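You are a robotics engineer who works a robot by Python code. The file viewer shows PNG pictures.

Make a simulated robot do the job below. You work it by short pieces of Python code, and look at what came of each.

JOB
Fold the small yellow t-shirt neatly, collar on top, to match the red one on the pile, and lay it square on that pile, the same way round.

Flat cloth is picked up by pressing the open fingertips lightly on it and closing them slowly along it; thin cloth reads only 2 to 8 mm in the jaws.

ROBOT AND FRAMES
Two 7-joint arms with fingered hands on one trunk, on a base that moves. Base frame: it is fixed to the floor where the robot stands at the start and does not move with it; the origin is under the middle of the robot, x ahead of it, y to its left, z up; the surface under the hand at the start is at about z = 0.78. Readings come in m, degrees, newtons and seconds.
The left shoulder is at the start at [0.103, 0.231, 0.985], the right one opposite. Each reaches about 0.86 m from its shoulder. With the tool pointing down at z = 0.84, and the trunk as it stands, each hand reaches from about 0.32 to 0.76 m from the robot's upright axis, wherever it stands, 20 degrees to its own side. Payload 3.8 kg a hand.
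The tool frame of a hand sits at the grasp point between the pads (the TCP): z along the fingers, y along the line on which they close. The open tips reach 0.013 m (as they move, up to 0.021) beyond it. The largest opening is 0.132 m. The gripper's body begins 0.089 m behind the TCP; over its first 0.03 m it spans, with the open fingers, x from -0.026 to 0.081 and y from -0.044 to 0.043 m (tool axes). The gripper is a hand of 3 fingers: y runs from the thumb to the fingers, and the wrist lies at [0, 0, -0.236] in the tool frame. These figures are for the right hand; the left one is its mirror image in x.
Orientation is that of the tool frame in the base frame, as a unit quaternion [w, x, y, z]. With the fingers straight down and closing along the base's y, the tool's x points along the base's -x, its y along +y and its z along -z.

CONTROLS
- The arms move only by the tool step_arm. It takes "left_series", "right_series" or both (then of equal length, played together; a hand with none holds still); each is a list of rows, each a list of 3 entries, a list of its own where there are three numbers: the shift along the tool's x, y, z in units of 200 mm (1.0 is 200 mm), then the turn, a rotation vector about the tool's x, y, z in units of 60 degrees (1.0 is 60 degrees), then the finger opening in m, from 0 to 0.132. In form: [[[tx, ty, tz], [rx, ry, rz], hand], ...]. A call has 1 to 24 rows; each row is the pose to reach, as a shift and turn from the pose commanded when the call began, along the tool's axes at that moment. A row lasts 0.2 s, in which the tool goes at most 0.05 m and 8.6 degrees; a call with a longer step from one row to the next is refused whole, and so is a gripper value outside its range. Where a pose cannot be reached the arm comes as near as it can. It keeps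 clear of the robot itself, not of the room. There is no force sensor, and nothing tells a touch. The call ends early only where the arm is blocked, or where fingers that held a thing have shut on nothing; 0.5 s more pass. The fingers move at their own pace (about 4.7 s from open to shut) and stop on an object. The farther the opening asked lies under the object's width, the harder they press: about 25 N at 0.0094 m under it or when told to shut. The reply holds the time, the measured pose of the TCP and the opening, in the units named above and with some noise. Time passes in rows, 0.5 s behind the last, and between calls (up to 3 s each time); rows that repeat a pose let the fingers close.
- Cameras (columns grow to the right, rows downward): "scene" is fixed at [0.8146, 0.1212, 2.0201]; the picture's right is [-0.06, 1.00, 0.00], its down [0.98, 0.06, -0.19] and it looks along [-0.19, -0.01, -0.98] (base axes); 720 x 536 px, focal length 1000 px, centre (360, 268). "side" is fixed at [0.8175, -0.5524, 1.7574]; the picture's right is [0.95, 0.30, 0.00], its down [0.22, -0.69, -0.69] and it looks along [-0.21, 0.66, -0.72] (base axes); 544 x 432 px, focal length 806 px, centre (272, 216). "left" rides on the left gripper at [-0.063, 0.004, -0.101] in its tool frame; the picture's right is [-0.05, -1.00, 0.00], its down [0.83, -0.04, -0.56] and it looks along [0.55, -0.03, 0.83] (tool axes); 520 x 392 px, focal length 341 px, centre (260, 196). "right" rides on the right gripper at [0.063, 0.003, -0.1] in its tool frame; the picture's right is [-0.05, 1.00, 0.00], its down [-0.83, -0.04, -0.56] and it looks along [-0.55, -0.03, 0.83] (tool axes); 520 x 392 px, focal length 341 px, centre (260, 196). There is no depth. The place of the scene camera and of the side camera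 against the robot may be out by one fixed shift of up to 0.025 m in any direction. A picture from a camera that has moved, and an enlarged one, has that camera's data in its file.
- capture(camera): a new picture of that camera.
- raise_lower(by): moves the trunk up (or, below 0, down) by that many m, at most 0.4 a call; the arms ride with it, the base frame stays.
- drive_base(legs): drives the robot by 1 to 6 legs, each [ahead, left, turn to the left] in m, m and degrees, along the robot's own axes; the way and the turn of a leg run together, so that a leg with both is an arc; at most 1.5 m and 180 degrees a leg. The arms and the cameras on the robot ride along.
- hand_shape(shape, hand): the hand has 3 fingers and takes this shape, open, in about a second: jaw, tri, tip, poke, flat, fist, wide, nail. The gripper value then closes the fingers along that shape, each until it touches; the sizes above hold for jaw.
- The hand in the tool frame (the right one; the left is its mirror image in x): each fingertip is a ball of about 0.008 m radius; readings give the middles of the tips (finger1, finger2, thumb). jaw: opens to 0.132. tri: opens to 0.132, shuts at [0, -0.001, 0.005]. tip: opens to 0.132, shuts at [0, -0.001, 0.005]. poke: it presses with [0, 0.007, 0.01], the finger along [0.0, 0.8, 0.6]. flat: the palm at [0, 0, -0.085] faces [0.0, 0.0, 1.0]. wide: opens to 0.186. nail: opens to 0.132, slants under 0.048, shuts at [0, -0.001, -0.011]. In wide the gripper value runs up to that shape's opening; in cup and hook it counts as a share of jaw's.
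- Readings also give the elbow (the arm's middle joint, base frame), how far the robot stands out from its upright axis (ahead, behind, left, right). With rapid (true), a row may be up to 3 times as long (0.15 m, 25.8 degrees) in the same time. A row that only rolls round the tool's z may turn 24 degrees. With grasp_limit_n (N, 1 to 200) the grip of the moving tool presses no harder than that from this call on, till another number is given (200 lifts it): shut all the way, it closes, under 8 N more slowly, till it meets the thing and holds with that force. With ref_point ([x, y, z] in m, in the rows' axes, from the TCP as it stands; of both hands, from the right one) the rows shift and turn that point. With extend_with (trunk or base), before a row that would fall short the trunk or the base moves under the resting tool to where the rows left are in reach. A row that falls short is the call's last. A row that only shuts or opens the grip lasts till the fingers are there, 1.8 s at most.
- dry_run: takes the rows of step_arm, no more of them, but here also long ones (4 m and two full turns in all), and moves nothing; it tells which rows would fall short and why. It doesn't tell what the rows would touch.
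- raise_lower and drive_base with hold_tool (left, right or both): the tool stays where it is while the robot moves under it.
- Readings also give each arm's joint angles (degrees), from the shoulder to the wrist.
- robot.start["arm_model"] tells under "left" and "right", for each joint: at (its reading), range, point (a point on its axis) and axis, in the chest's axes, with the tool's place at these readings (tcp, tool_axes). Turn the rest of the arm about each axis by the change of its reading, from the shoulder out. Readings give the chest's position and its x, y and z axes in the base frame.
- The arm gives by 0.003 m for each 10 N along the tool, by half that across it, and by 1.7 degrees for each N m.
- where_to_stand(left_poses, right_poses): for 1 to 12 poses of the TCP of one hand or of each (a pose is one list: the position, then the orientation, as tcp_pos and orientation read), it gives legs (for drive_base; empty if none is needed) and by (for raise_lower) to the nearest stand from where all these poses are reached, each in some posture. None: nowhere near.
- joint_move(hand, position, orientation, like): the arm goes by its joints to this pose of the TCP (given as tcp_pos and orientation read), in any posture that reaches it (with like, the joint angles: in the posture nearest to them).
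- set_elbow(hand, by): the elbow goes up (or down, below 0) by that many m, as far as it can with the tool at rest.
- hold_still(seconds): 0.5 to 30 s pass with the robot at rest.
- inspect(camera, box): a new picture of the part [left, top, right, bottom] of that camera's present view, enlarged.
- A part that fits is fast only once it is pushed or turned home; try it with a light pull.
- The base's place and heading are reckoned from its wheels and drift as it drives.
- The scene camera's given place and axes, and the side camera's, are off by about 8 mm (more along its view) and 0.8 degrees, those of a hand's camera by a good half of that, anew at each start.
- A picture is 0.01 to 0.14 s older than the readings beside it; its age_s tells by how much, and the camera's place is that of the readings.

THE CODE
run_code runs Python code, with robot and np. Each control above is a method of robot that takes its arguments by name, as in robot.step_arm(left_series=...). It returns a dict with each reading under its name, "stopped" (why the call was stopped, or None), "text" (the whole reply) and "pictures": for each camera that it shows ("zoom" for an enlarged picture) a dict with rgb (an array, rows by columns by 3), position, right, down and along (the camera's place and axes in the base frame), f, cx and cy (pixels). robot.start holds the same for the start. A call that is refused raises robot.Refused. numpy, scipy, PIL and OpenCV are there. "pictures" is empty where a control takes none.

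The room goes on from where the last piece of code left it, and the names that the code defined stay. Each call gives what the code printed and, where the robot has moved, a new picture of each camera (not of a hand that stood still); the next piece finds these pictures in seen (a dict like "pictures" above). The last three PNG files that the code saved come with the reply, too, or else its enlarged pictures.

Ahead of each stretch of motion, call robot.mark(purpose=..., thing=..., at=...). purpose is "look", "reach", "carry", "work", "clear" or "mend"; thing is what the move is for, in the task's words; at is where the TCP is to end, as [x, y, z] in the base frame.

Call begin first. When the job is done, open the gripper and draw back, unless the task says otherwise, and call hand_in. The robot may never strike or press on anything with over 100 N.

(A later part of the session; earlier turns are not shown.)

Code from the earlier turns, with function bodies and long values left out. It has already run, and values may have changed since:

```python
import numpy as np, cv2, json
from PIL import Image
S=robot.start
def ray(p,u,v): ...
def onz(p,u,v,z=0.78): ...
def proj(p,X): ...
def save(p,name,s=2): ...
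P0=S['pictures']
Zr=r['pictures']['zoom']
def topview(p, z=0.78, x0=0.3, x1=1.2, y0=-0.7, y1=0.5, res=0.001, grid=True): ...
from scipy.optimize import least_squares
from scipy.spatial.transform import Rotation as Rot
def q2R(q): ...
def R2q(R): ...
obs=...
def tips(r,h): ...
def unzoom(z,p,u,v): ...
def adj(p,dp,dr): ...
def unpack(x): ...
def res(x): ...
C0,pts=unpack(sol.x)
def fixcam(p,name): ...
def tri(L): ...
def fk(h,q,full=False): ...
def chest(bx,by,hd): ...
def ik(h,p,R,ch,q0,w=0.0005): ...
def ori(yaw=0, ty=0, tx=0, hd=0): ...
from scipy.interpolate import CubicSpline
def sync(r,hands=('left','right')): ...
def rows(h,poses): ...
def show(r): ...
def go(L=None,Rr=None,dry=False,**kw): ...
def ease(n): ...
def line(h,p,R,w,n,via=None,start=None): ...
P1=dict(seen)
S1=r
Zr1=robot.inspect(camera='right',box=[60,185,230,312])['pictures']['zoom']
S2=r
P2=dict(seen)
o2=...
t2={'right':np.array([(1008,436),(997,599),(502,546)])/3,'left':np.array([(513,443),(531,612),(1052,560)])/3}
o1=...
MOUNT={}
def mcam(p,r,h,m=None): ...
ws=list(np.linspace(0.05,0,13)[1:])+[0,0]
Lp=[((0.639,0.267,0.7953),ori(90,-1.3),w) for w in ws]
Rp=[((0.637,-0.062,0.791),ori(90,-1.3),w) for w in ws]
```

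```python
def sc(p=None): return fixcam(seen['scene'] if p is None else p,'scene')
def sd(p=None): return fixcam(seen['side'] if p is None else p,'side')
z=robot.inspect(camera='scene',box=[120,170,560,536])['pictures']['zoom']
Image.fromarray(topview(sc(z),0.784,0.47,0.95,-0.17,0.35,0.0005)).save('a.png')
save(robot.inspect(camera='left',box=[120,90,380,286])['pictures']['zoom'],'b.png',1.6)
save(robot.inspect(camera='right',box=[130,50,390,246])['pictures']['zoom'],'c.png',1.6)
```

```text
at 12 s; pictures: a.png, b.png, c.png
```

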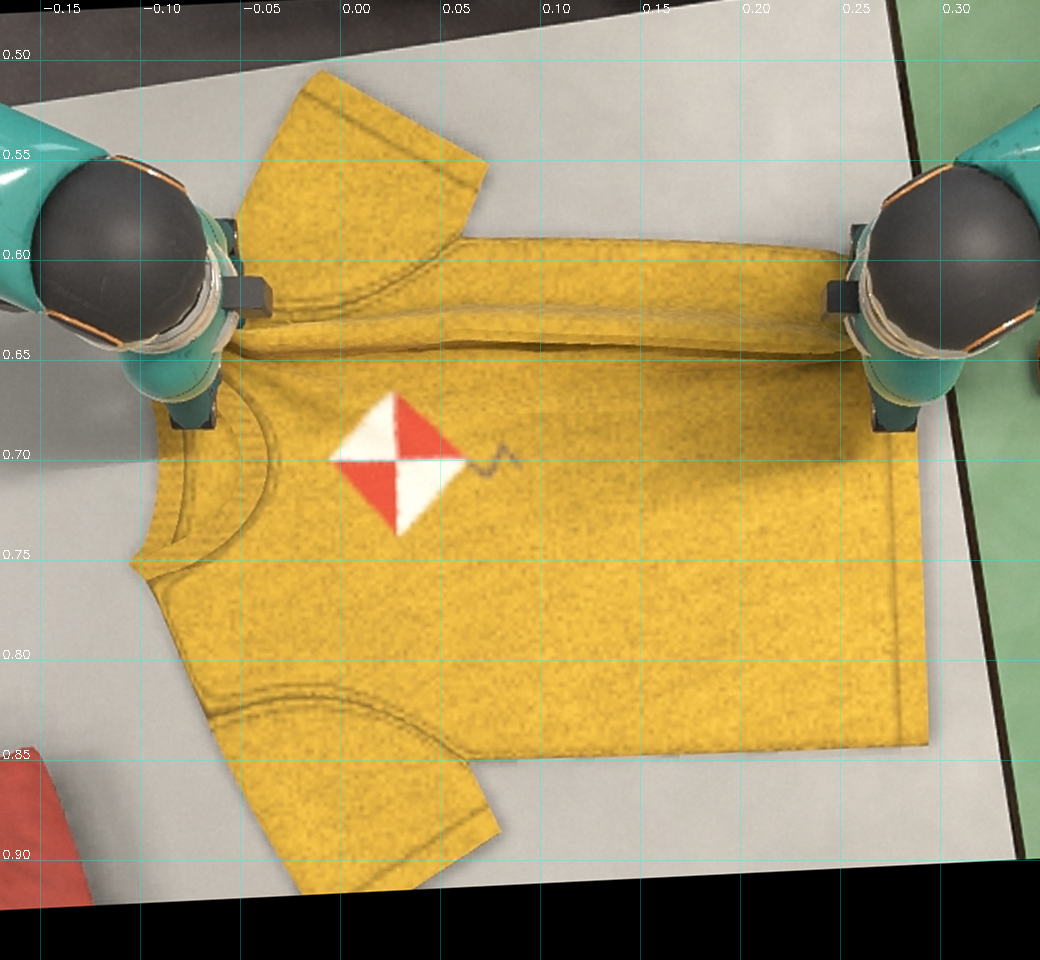

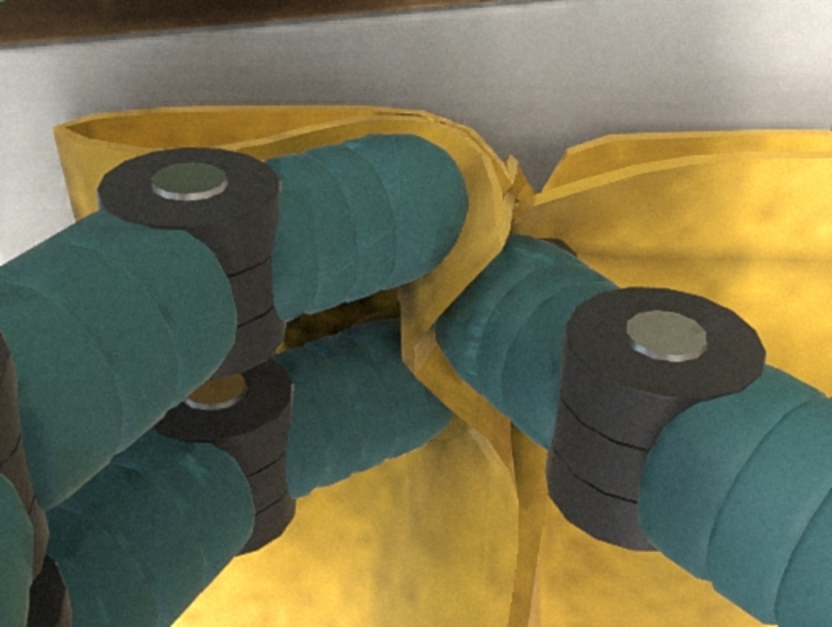

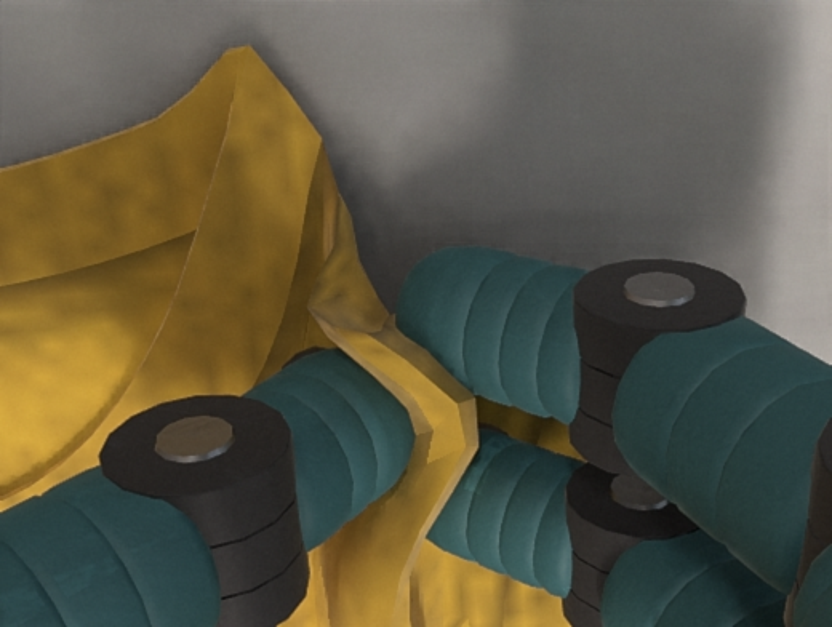

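```python
robot.mark(purpose='work',thing='yellow t-shirt (fold the near side behind)',at=[0.64,-0.062,1.11])
Lp=line('left',(0.642,0.267,1.113),ori(90,25),0,16); Rp=line('right',(0.640,-0.062,1.11),ori(90,25),0,16)
d=go(Lp,Rp,dry=True)
if 'every row is in reach' in d['text']: r=go(Lp,Rp)
```

```text
every row is in reach
left fingertips at the last pose, as now bent (base frame): [[0.637, 0.279, 1.107], [0.638, 0.255, 1.107], [0.649, 0.267, 1.115]]
right fingertips at the last pose, as now bent (base frame): [[0.634, -0.074, 1.103], [0.633, -0.05, 1.103], [0.646, -0.062, 1.112]]
t 15.4 stopped None base [0.1376, 0.0859, -0.1] chest [0.195, 0.0867, 0.9669]
left [0.6421, 0.2672, 1.1126] err [ 0.1  0.2 -0.4] ang [ 0.1 -0.1 -0.1] w 0.0065 [[-0.0127, 0.006, 0.0034], [0.0124, 0.005, 0.0032], [0.0001, -0.0078, 0.0005]] [162.8, 72.7, -75.7, 95.4, -73.7, 107.3, 59.9]
right [0.6407, -0.0614, 1.1099] err [ 0.7  0.6 -0.1] ang [ 0.2 -0.1  0.2] w 0.0074 [[0.0118, 0.0078, 0.0035], [-0.0119, 0.0082, 0.0026], [-0.0007, -0.0054, 0.0002]] [160.0, 67.7, -71.4, 94.8, 105.0, -108.3, -115.8]
at 15 s; pictures: scene, right, left, side
```

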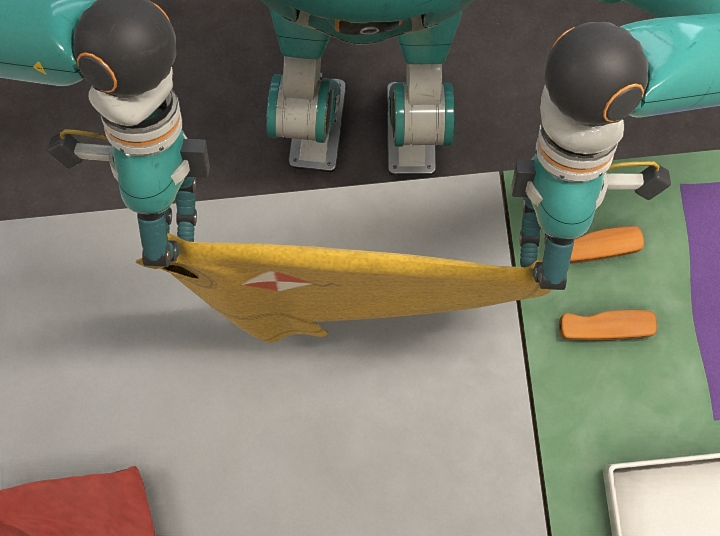

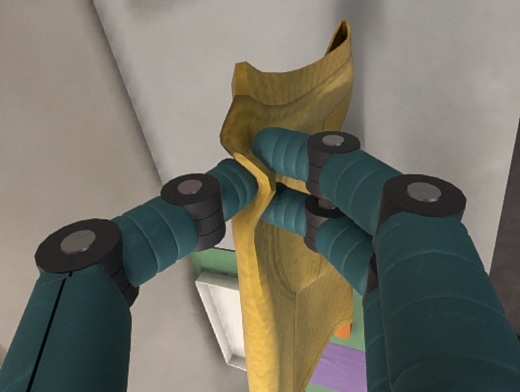

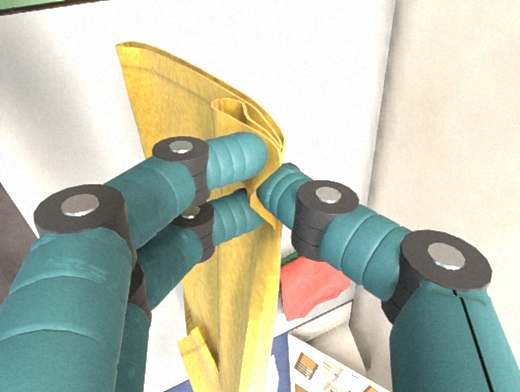

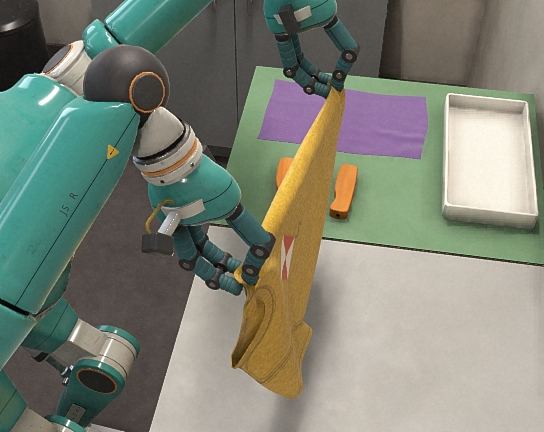

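```python
P3=dict(seen); S3=r
za=robot.inspect(camera='side',box=[190,230,390,420])['pictures']['zoom']; save(za,'a.png',2)
zb=robot.inspect(camera='scene',box=[120,200,380,380])['pictures']['zoom']; save(zb,'b.png',1.5)
save(P3['left'],'c.png',2)
```

```text
at 16 s; pictures: a.png, b.png, c.png
```

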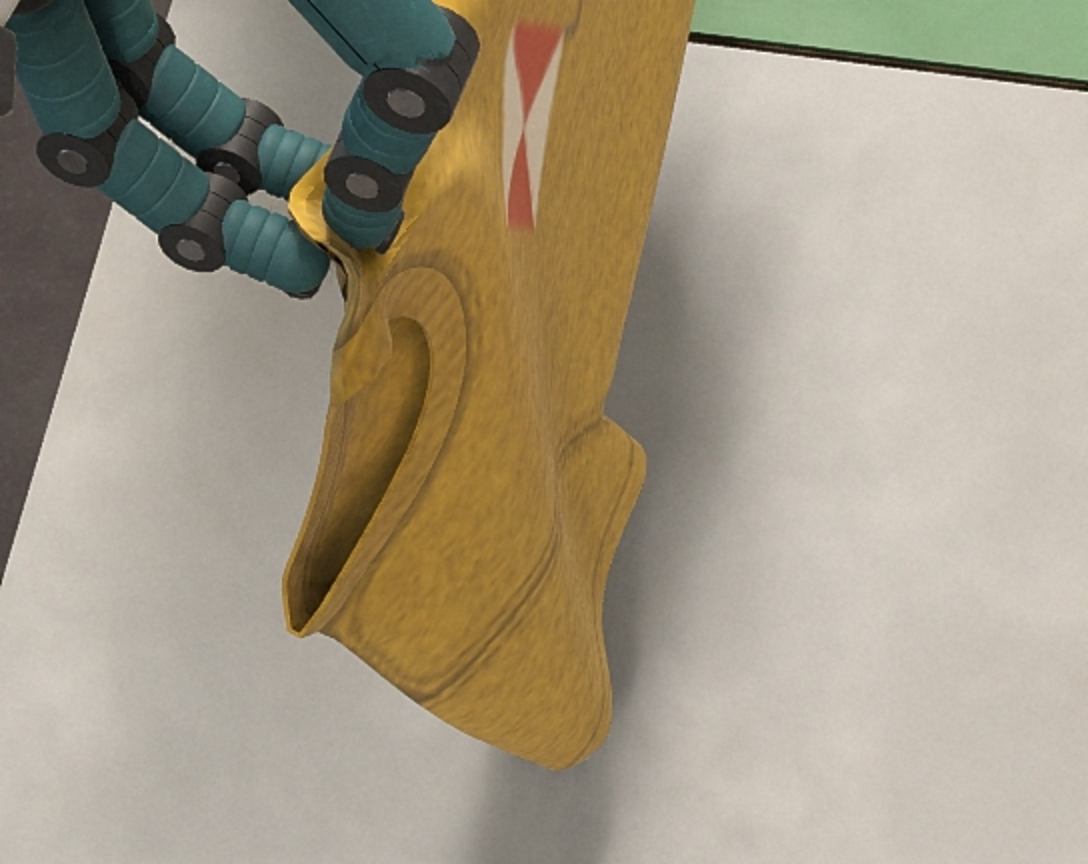

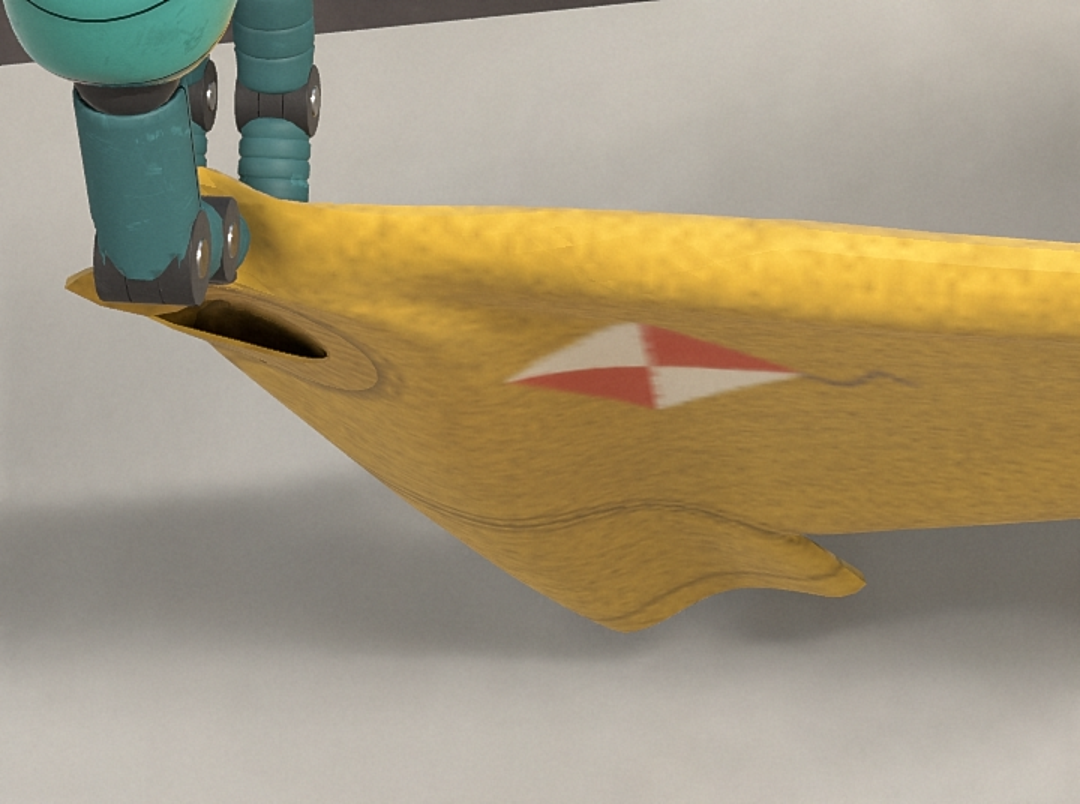

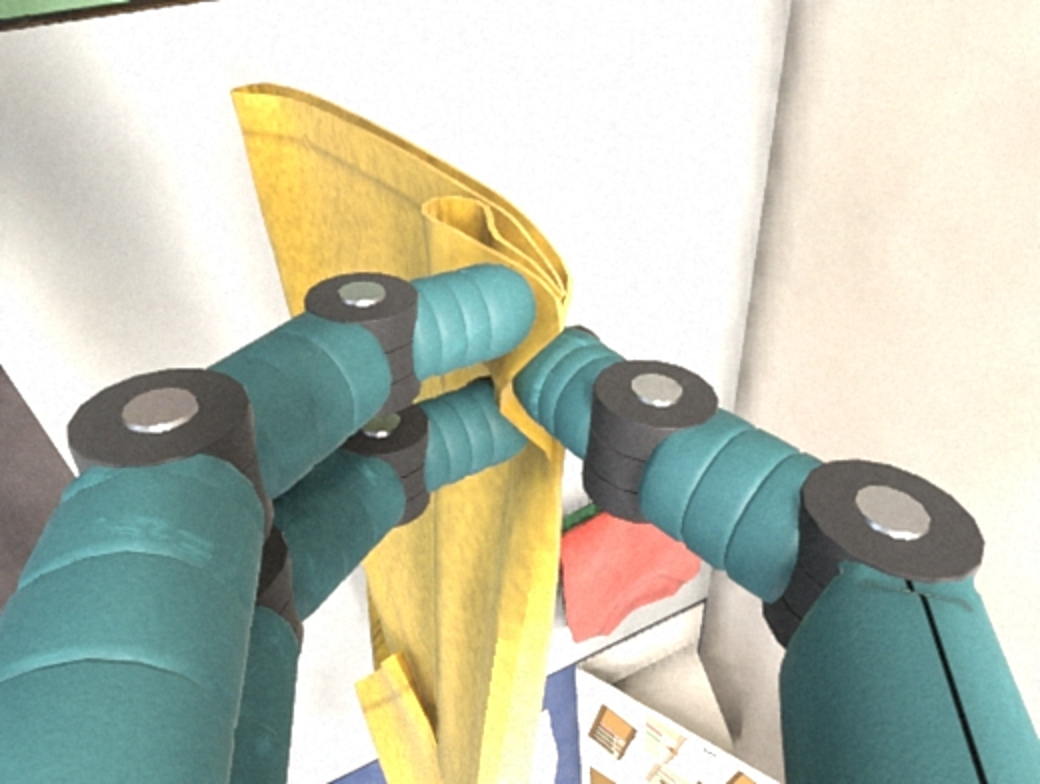

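```python
A=sd(za);B=sc(zb)
for n,a_,b_ in [('tipB',(565,768),(628,631)),('armB',(604,417),(808,535)),('sinB',(645,462),(865,585)),('kc',(525,133),(649,367)),('cf',(295,635),(66,286))]:
    print(n,np.round(tri([(A,a_[0]/2,a_[1]/2),(B,b_[0]/1.5,b_[1]/1.5)]),4))
Lc=mcam(P3['left'],S3,'left'); Rc=mcam(P3['right'],S3,'right')
def ony(p,u,v,y):
    o,d=ray(p,u,v); return o+d*(y-o[1])/d[1]
def onx(p,u,v,x):
    o,d=ray(p,u,v); return o+d*(x-o[0])/d[0]
print('hemB',[np.round(onz(Lc,120,45,z),3) for z in (0.88,0.89,0.9)], [np.round(onz(sc(P3['scene']),518,301,z),3) for z in (0.89,)])
print('hemA',[np.round(onz(Lc,213,105,z),3) for z in (1.05,1.06,1.07)])
print('sinA',[np.round(ony(Lc,187,335,y),3) for y in (0.075,0.085)])
print('tipA',[np.round(onz(Rc,345,21,z),3) for z in (0.96,0.97,0.98)],'tipB',np.round(onz(Rc,345,21,0.80),3))
save(robot.inspect(camera='right',box=[190,0,420,173])['pictures']['zoom'],'a.png',2)
```

```text
tipB [ 0.6869 -0.001   0.7936]
armB [0.6741 0.056  0.8899]
sinB [0.6831 0.0704 0.8528]
kc [0.6568 0.0259 1.0426]
cf [ 0.6427 -0.1175  1.0208]
hemB [array([0.623, 0.273, 0.88 ]), array([0.622, 0.275, 0.89 ]), array([0.622, 0.276, 0.9  ])] [array([0.639, 0.283, 0.89 ])]
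hemA [array([0.646, 0.276, 1.05 ]), array([0.643, 0.279, 1.06 ]), array([0.64 , 0.283, 1.07 ])]
sinA [array([0.626, 0.075, 1.027]), array([0.625, 0.085, 1.034])]
tipA [array([ 0.647, -0.093,  0.96 ]), array([ 0.644, -0.094,  0.97 ]), array([ 0.642, -0.096,  0.98 ])] tipB [ 0.682 -0.072  0.8  ]
at 16 s; pictures: a.png
```

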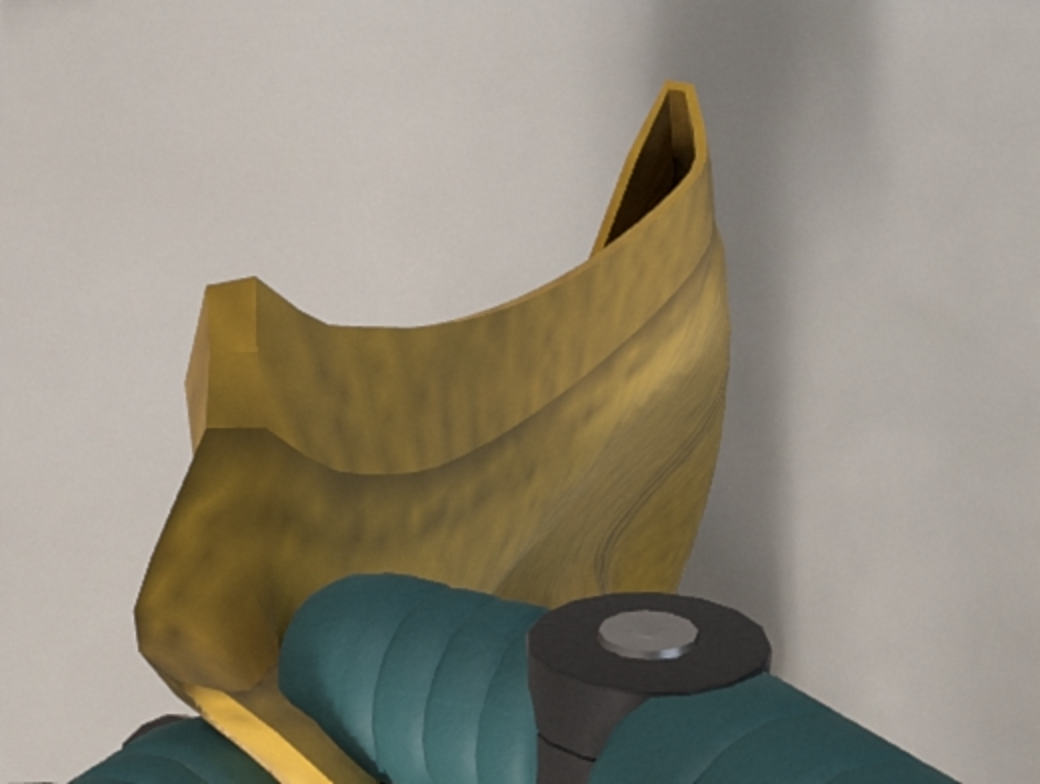

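```python
def spl(P,n,e=ease):
    P=np.array(P,float); d=np.r_[0,np.cumsum(np.linalg.norm(np.diff(P,axis=0),axis=1)**0.75)]; d/=d[-1]
    return CubicSpline(d,P,bc_type='natural')(np.clip(e(n),0,1))
path=spl([(0.640,1.110),(0.612,1.113),(0.598,1.108),(0.615,1.097),(0.66,1.079),(0.72,1.034),(0.78,0.984),(0.80,0.963)],24)
print(np.round(path,3).tolist())
robot.mark(purpose='work',thing='yellow t-shirt (lay the far side down)',at=[0.80,-0.062,0.963])
Lp=[((x+0.002,0.267,z+0.003),ori(90,25),0) for x,z in path]; Rp=[((x,-0.062,z),ori(90,25),0) for x,z in path]
d=go(Lp,Rp,dry=True)
if 'every row is in reach' in d['text']: r=go(Lp,Rp)
```

```text
[[0.636, 1.111], [0.63, 1.112], [0.622, 1.113], [0.613, 1.113], [0.602, 1.111], [0.598, 1.107], [0.607, 1.1], [0.622, 1.094], [0.636, 1.089], [0.651, 1.083], [0.665, 1.076], [0.679, 1.067], [0.694, 1.056], [0.708, 1.044], [0.723, 1.032], [0.737, 1.02], [0.75, 1.01], [0.762, 1.0], [0.773, 0.991], [0.781, 0.983], [0.788, 0.976], [0.793, 0.971], [0.797, 0.966], [0.8, 0.963]]
every row is in reach
left fingertips at the last pose, as now bent (base frame): [[0.798, 0.279, 0.961], [0.799, 0.255, 0.961], [0.809, 0.267, 0.968]]
right fingertips at the last pose, as now bent (base frame): [[0.795, -0.073, 0.956], [0.794, -0.049, 0.957], [0.806, -0.061, 0.965]]
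t 21.0 stopped None base [0.1376, 0.0859, -0.1] chest [0.1951, 0.0866, 0.9661]
left [0.8021, 0.2668, 0.9655] err [ 0.1 -0.2 -0.5] ang [-0.   0.1 -0.2] w 0.0065 [[-0.0127, 0.006, 0.0034], [0.0124, 0.005, 0.0032], [0.0001, -0.0078, 0.0005]] [144.2, 65.3, -83.9, 82.3, -87.2, 85.8, 48.6]
right [0.8014, -0.0608, 0.9625] err [ 1.4  1.2 -0.5] ang [ 0.3 -0.   0.2] w 0.0074 [[0.0118, 0.0078, 0.0035], [-0.0119, 0.0082, 0.0026], [-0.0007, -0.0054, 0.0002]] [141.6, 60.8, -78.8, 81.4, 89.8, -88.2, -128.1]
at 21 s; pictures: scene, right, left, side
```

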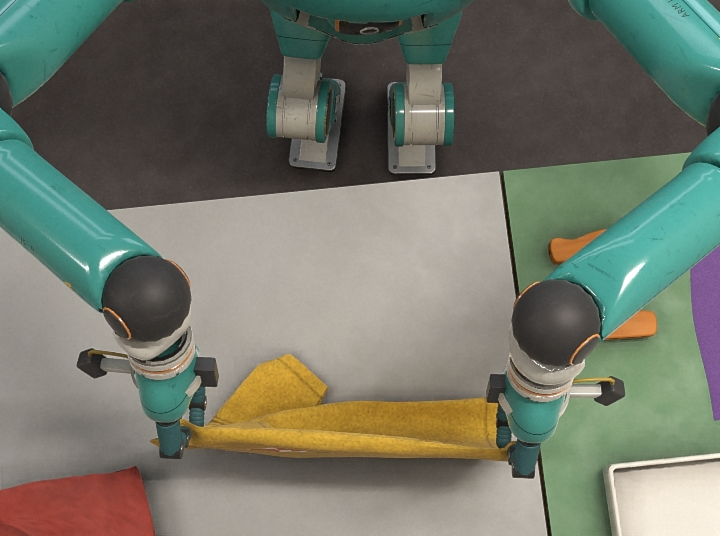

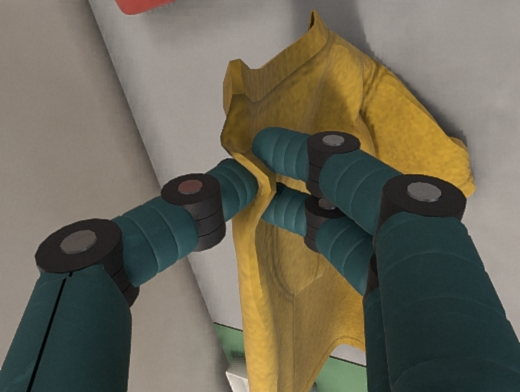

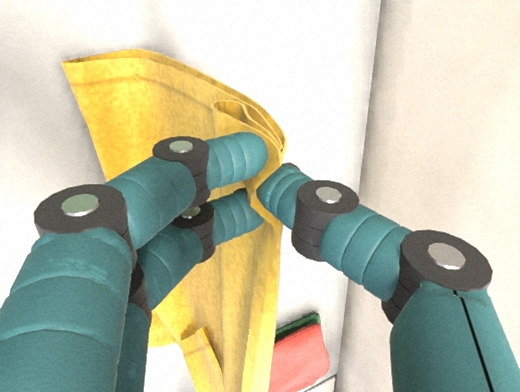

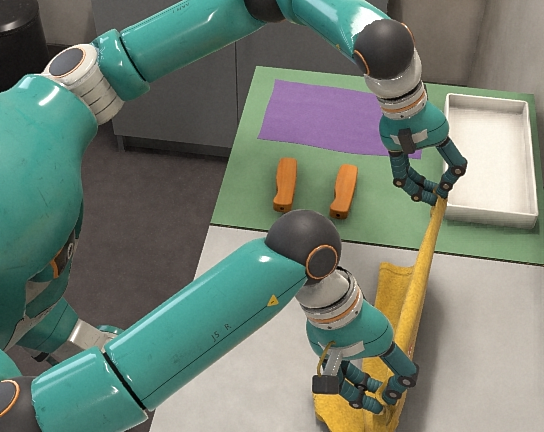

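```python
P4=dict(seen); S4=r
z=robot.inspect(camera='scene',box=[130,250,560,536])['pictures']['zoom']
Image.fromarray(topview(sc(z),0.784,0.62,0.90,-0.17,0.35,0.0004)).save('a.png')
save(robot.inspect(camera='right',box=[200,0,500,226])['pictures']['zoom'],'b.png',2)
save(robot.inspect(camera='side',box=[270,230,480,432])['pictures']['zoom'],'c.png',2)
```

```text
at 22 s; pictures: a.png, b.png, c.png
```

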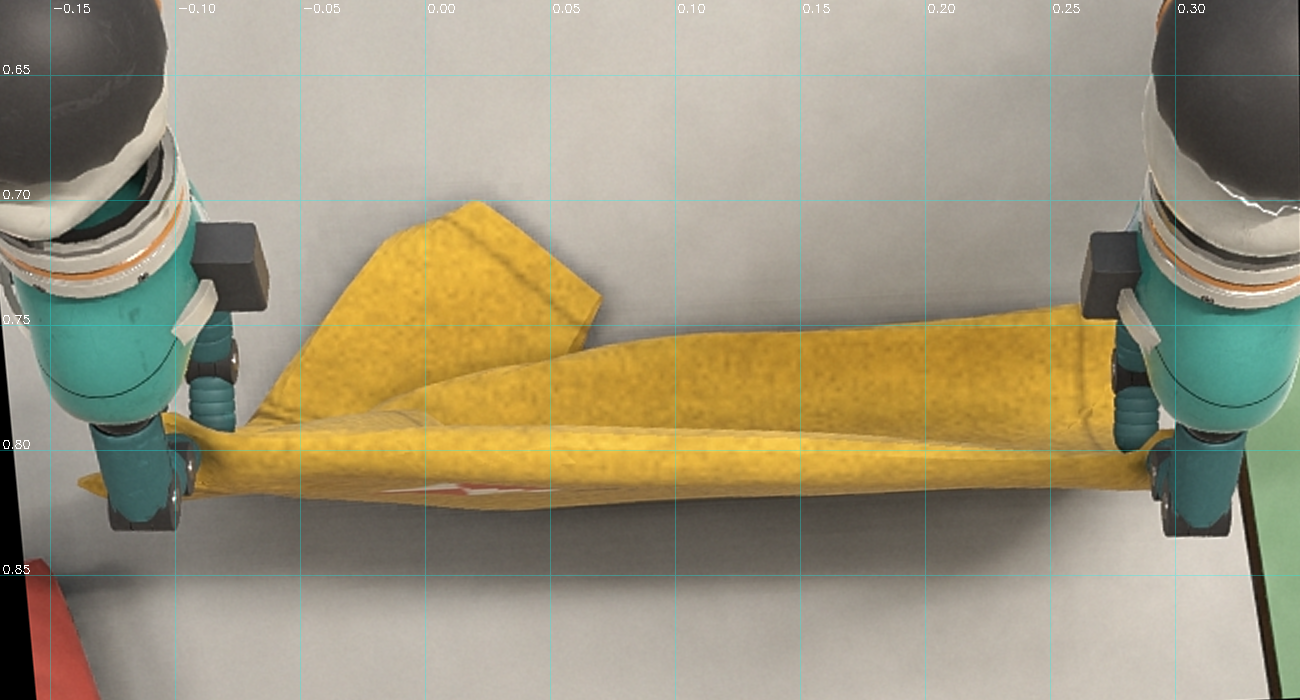

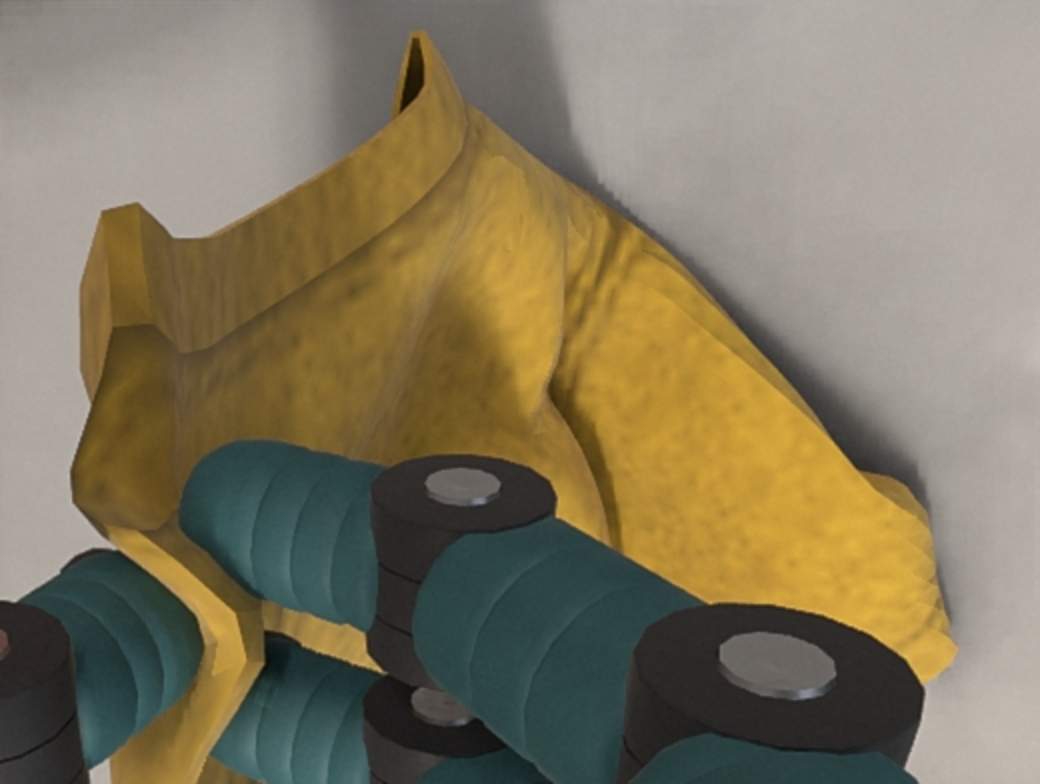

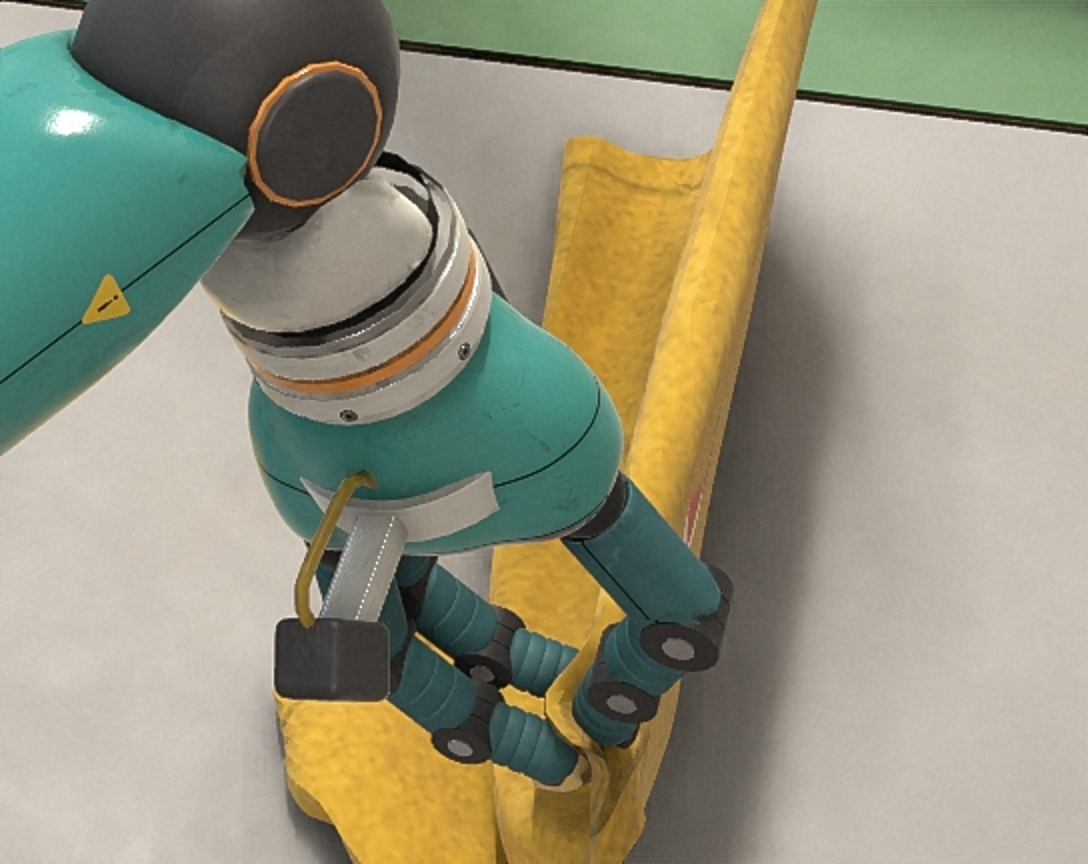

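```python
n=18
path=spl([(0.80,0.963),(0.796,0.945),(0.77,0.921),(0.74,0.892),(0.712,0.858),(0.689,0.829),(0.670,0.808)],n)
s=ease(n)
robot.mark(purpose='work',thing='yellow t-shirt (fold the middle over the far side)',at=[0.67,-0.062,0.808])
Lp=[((x+0.002-0.005*k,0.267,z+0.003),ori(90,25+5*k),0) for (x,z),k in zip(path,s)]; Rp=[((x,-0.062,z),ori(90,25+5*k),0) for (x,z),k in zip(path,s)]
d=go(Lp,Rp,dry=True)
if 'every row is in reach' in d['text']: r=go(Lp,Rp)
```

```text
every row is in reach
left fingertips at the last pose, as now bent (base frame): [[0.663, 0.279, 0.805], [0.664, 0.255, 0.806], [0.674, 0.267, 0.813]]
right fingertips at the last pose, as now bent (base frame): [[0.666, -0.073, 0.801], [0.665, -0.049, 0.801], [0.676, -0.061, 0.81]]
t 26.1 stopped None base [0.1376, 0.0859, -0.1] chest [0.1948, 0.0867, 0.9673]
left [0.6675, 0.2676, 0.8108] err [ 0.5  0.6 -0.2] ang [-0.  -0.2  0. ] w 0.0065 [[-0.0127, 0.006, 0.0034], [0.0124, 0.005, 0.0032], [0.0001, -0.0078, 0.0005]] [132.0, 80.7, -88.7, 130.7, -108.5, 75.2, 83.8]
right [0.6704, -0.0609, 0.8078] err [ 0.4  1.1 -0.2] ang [ 0.2 -0.1  0.3] w 0.0074 [[0.0118, 0.0078, 0.0035], [-0.0119, 0.0082, 0.0026], [-0.0007, -0.0054, 0.0002]] [129.2, 73.9, -84.6, 128.5, 70.5, -78.6, -93.0]
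at 26 s; pictures: scene, right, left, side
```

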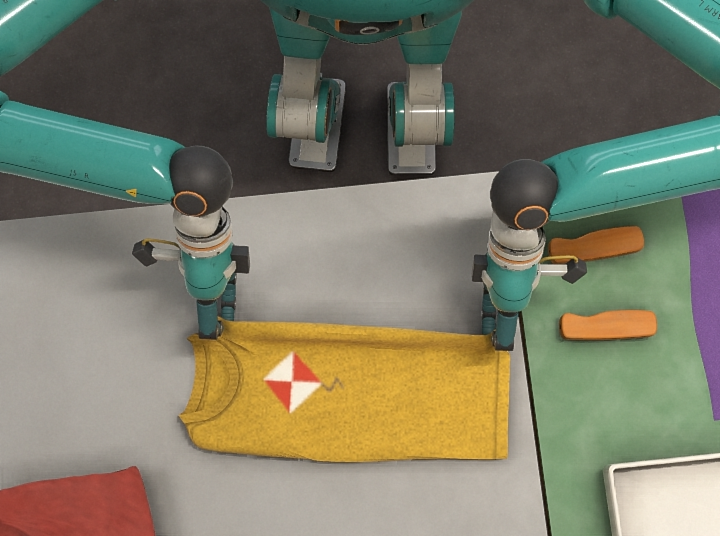

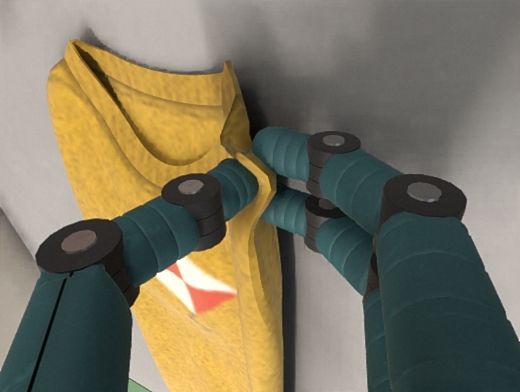

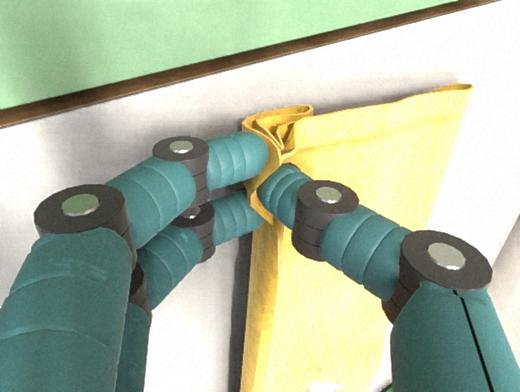

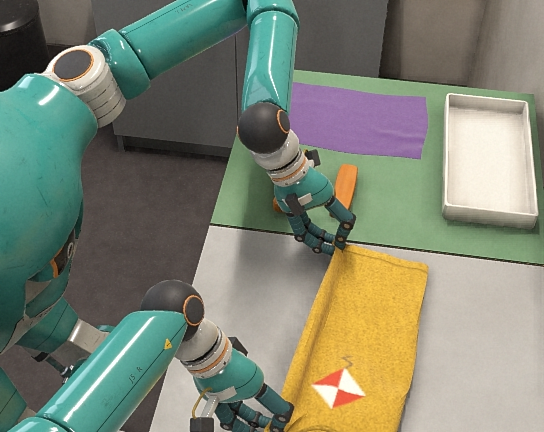

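```python
P5=dict(seen); S5=r
z=robot.inspect(camera='scene',box=[130,250,560,536])['pictures']['zoom']
Image.fromarray(topview(sc(z),0.792,0.60,0.88,-0.17,0.35,0.0004)).save('a.png')
save(robot.inspect(camera='left',box=[210,60,490,270])['pictures']['zoom'],'b.png',2)
save(robot.inspect(camera='side',box=[240,220,470,432])['pictures']['zoom'],'c.png',2)
```

```text
at 26 s; pictures: a.png, b.png, c.png
```

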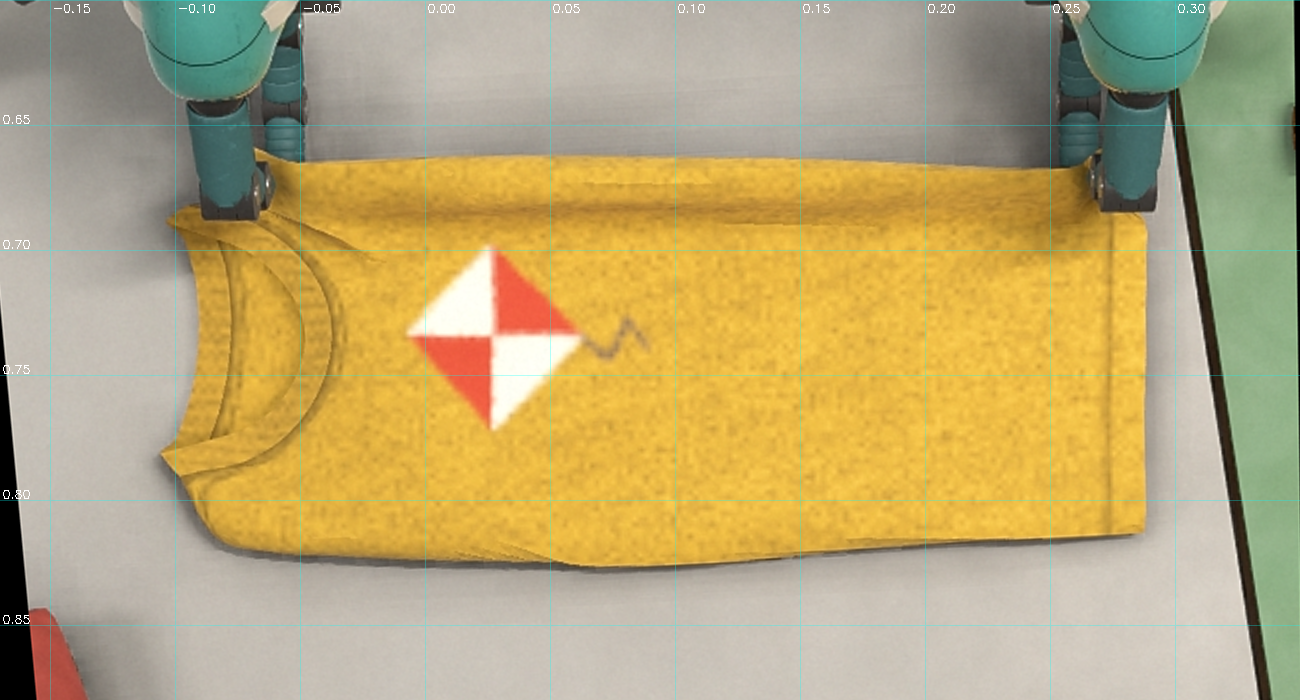

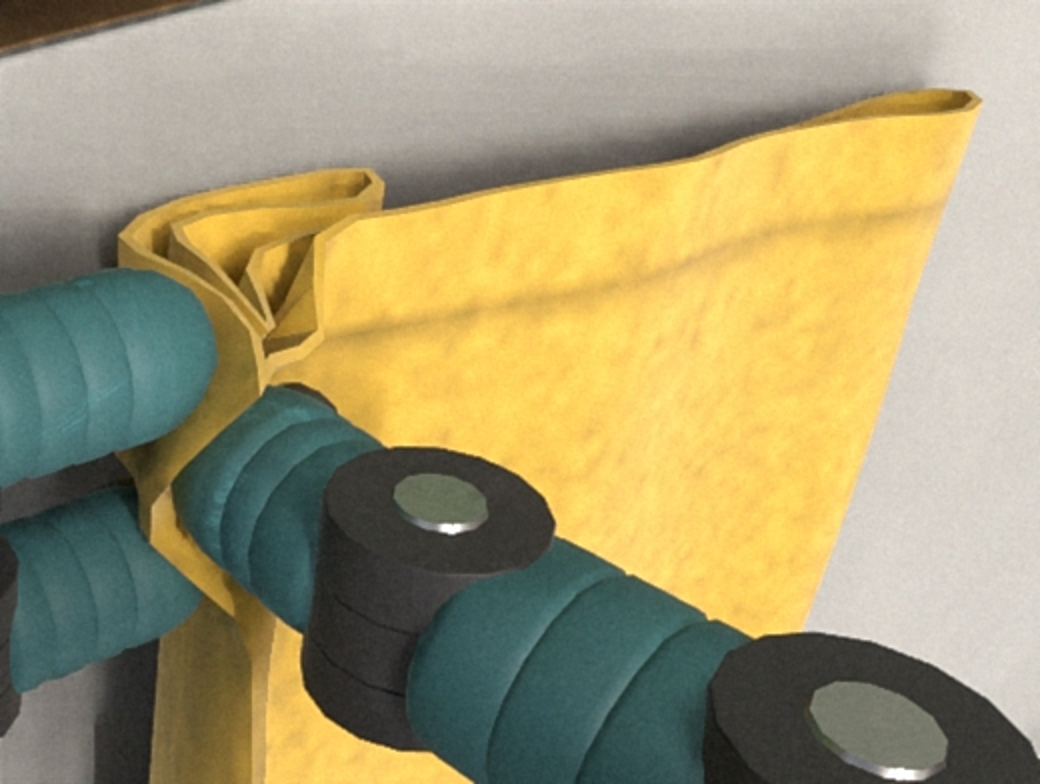

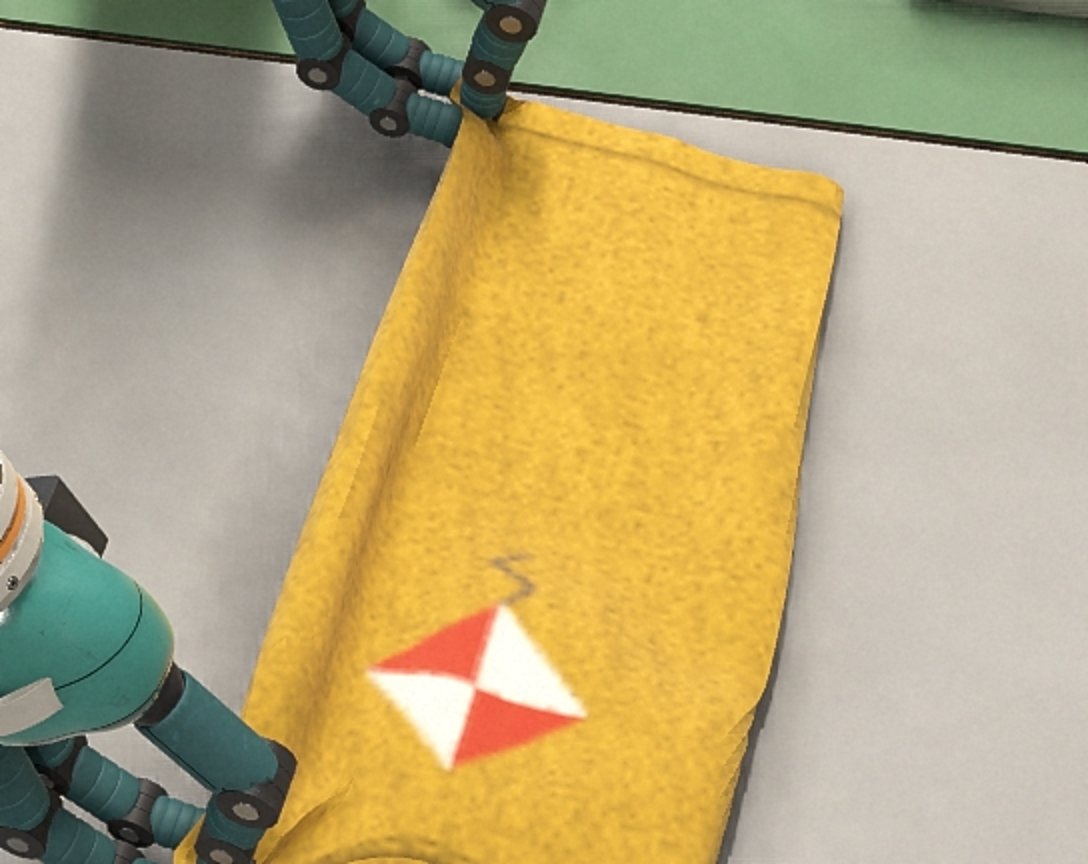

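```python
robot.mark(purpose='work',thing='yellow t-shirt (draw the fold even)',at=[0.655,-0.062,0.807])
Lp=line('left',(0.659,0.267,0.810),ori(90,33),0,5); Rp=line('right',(0.655,-0.062,0.807),ori(90,33),0,5)
r=go(Lp,Rp)
z=robot.inspect(camera='scene',box=[130,250,560,536])['pictures']['zoom']
Image.fromarray(topview(sc(z),0.792,0.60,0.88,-0.17,0.35,0.0004)).save('a.png')
```

```text
t 27.5 stopped None base [0.1376, 0.0859, -0.1] chest [0.1948, 0.0867, 0.9673]
left [0.6593, 0.2672, 0.8101] err [0.3 0.2 0.1] ang [0.1 0.1 0. ] w 0.0065 [[-0.0127, 0.006, 0.0034], [0.0124, 0.005, 0.0032], [0.0001, -0.0078, 0.0005]] [131.3, 81.4, -88.7, 134.6, -112.9, 76.0, 87.6]
right [0.6558, -0.0609, 0.8072] err [0.8 1.1 0.2] ang [0.1 0.1 0. ] w 0.0074 [[0.0118, 0.0078, 0.0035], [-0.0119, 0.0082, 0.0026], [-0.0007, -0.0054, 0.0002]] [128.9, 74.5, -84.7, 133.5, 66.5, -80.3, -88.0]
at 28 s; pictures: scene, right, left, side, a.png
```

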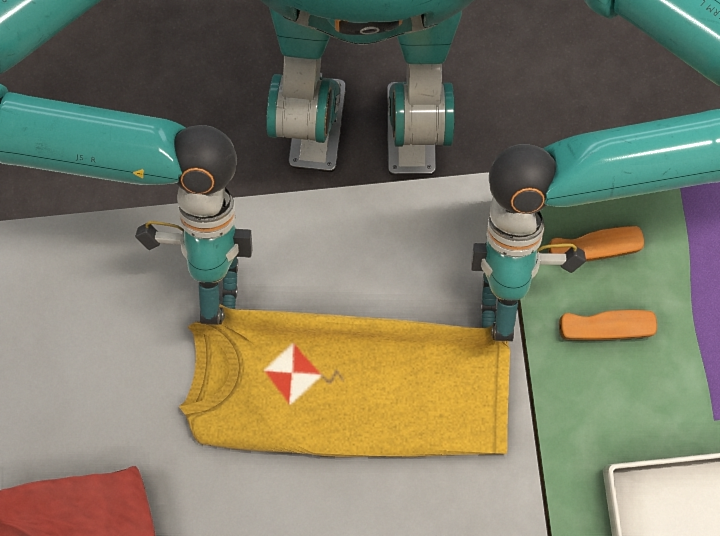

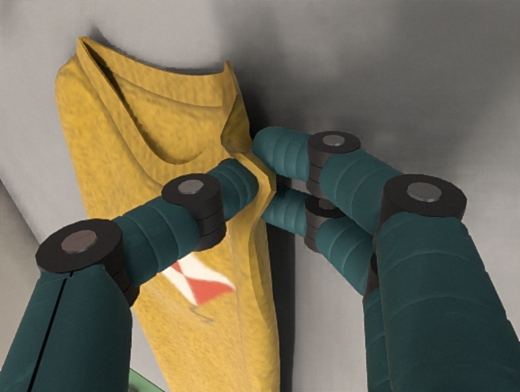

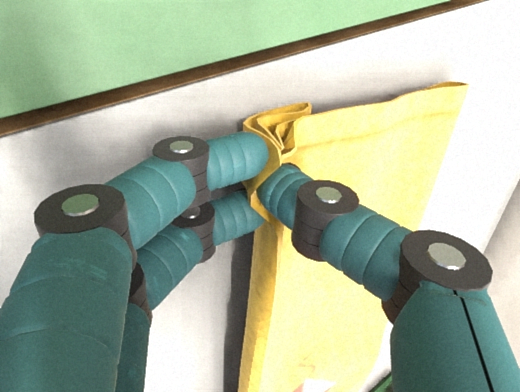

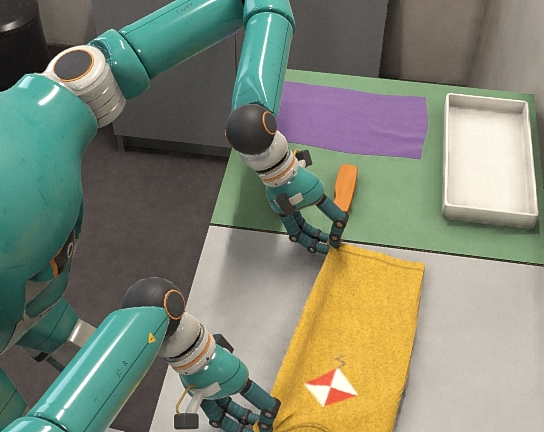

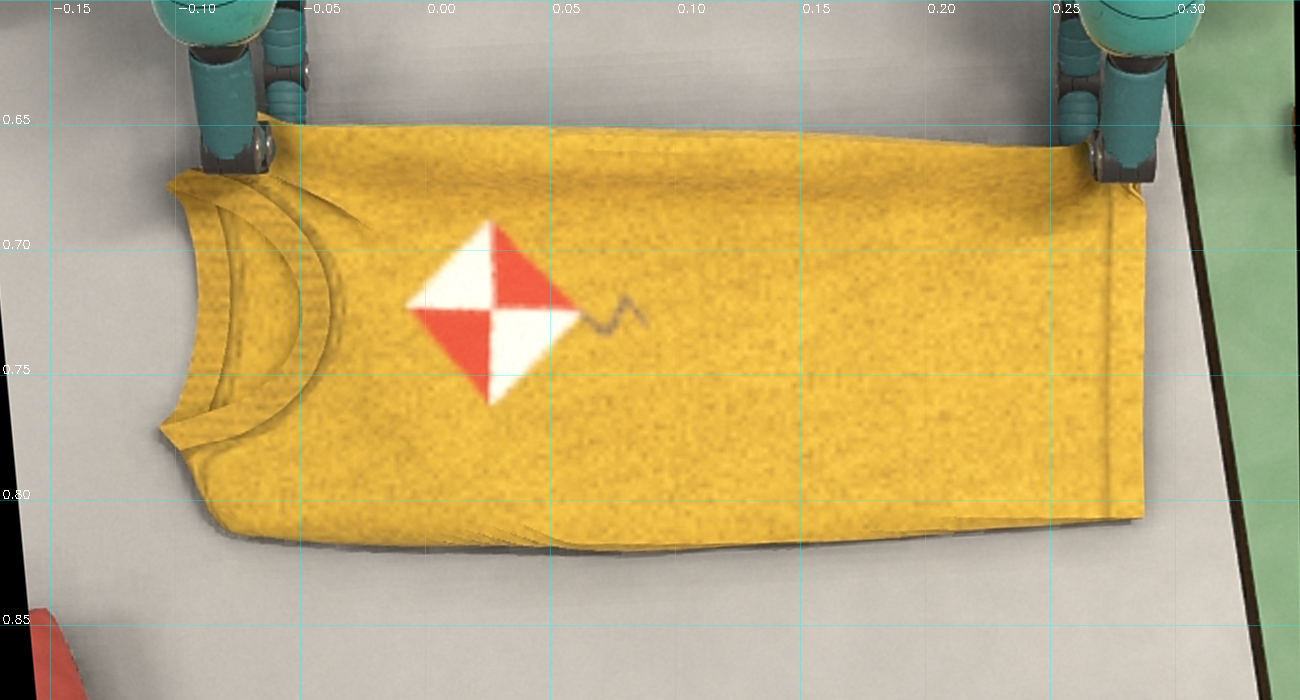

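```python
S6=r
save(Zr1,'a.png',2)
Ra=mcam(Zr,S,'right'); Rb=mcam(Zr1,S1,'right')
# align both views to the shirt map (position offsets only)
def fitoff(cam,ob):
    s=least_squares(lambda x:np.concatenate([(proj(adj(cam,x[:3],x[3:]),pts[k])-u)/0.7 for k,u in ob.items()]+[x[:3]/0.005,x[3:]/0.005]),np.zeros(6),x_scale=0.01); return s.x,s.cost
xa,ca=fitoff(mcam(P0['right'],S,'right'),obs['right']); xb,cb=fitoff(mcam(P1['right'],S1,'right'),o1['right']); print(np.round(xa,4),ca,np.round(xb,4),cb)
Ra=adj(Ra,xa[:3],xa[3:]); Rb=adj(Rb,xb[:3],xb[3:])
for n,a_,b_ in [('collar near',(105,435),(35,208)),('collar far',(265,622),(140,320)),('fold near',(728,165),(353,46)),('fold far',(922,562),(482,285)),('shoulder far',(375,679),(200,353)),('green corner',(737,137),(362,41)),('loop',(680,215),(325,70))]:
    print(n,np.round(tri([(Ra,a_[0]/2,a_[1]/2),(Rb,*b_)]),4))
Image.fromarray(np.hstack([topview(Ra,0.818,0.8,1.08,-0.36,-0.07,0.0005),topview(Rb,0.818,0.8,1.08,-0.36,-0.07,0.0005)])).save('b.png')
```

```text
[-0.0003 -0.0005  0.0051 -0.0008  0.0021  0.0008] 8.20898385772517 [-0.0009 -0.0027  0.0059 -0.0004 -0.001   0.0037] 29.571009025600304
collar near [ 0.9311 -0.3243  0.8125]
collar far [ 1.0195 -0.2987  0.8095]
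fold near [ 0.8488 -0.149   0.8008]
fold far [ 1.003  -0.1059  0.8073]
shoulder far [ 1.0427 -0.2696  0.8138]
green corner [ 0.8562 -0.1487  0.7844]
loop [ 0.8541 -0.1607  0.8121]
at 28 s; pictures: a.png, b.png
```

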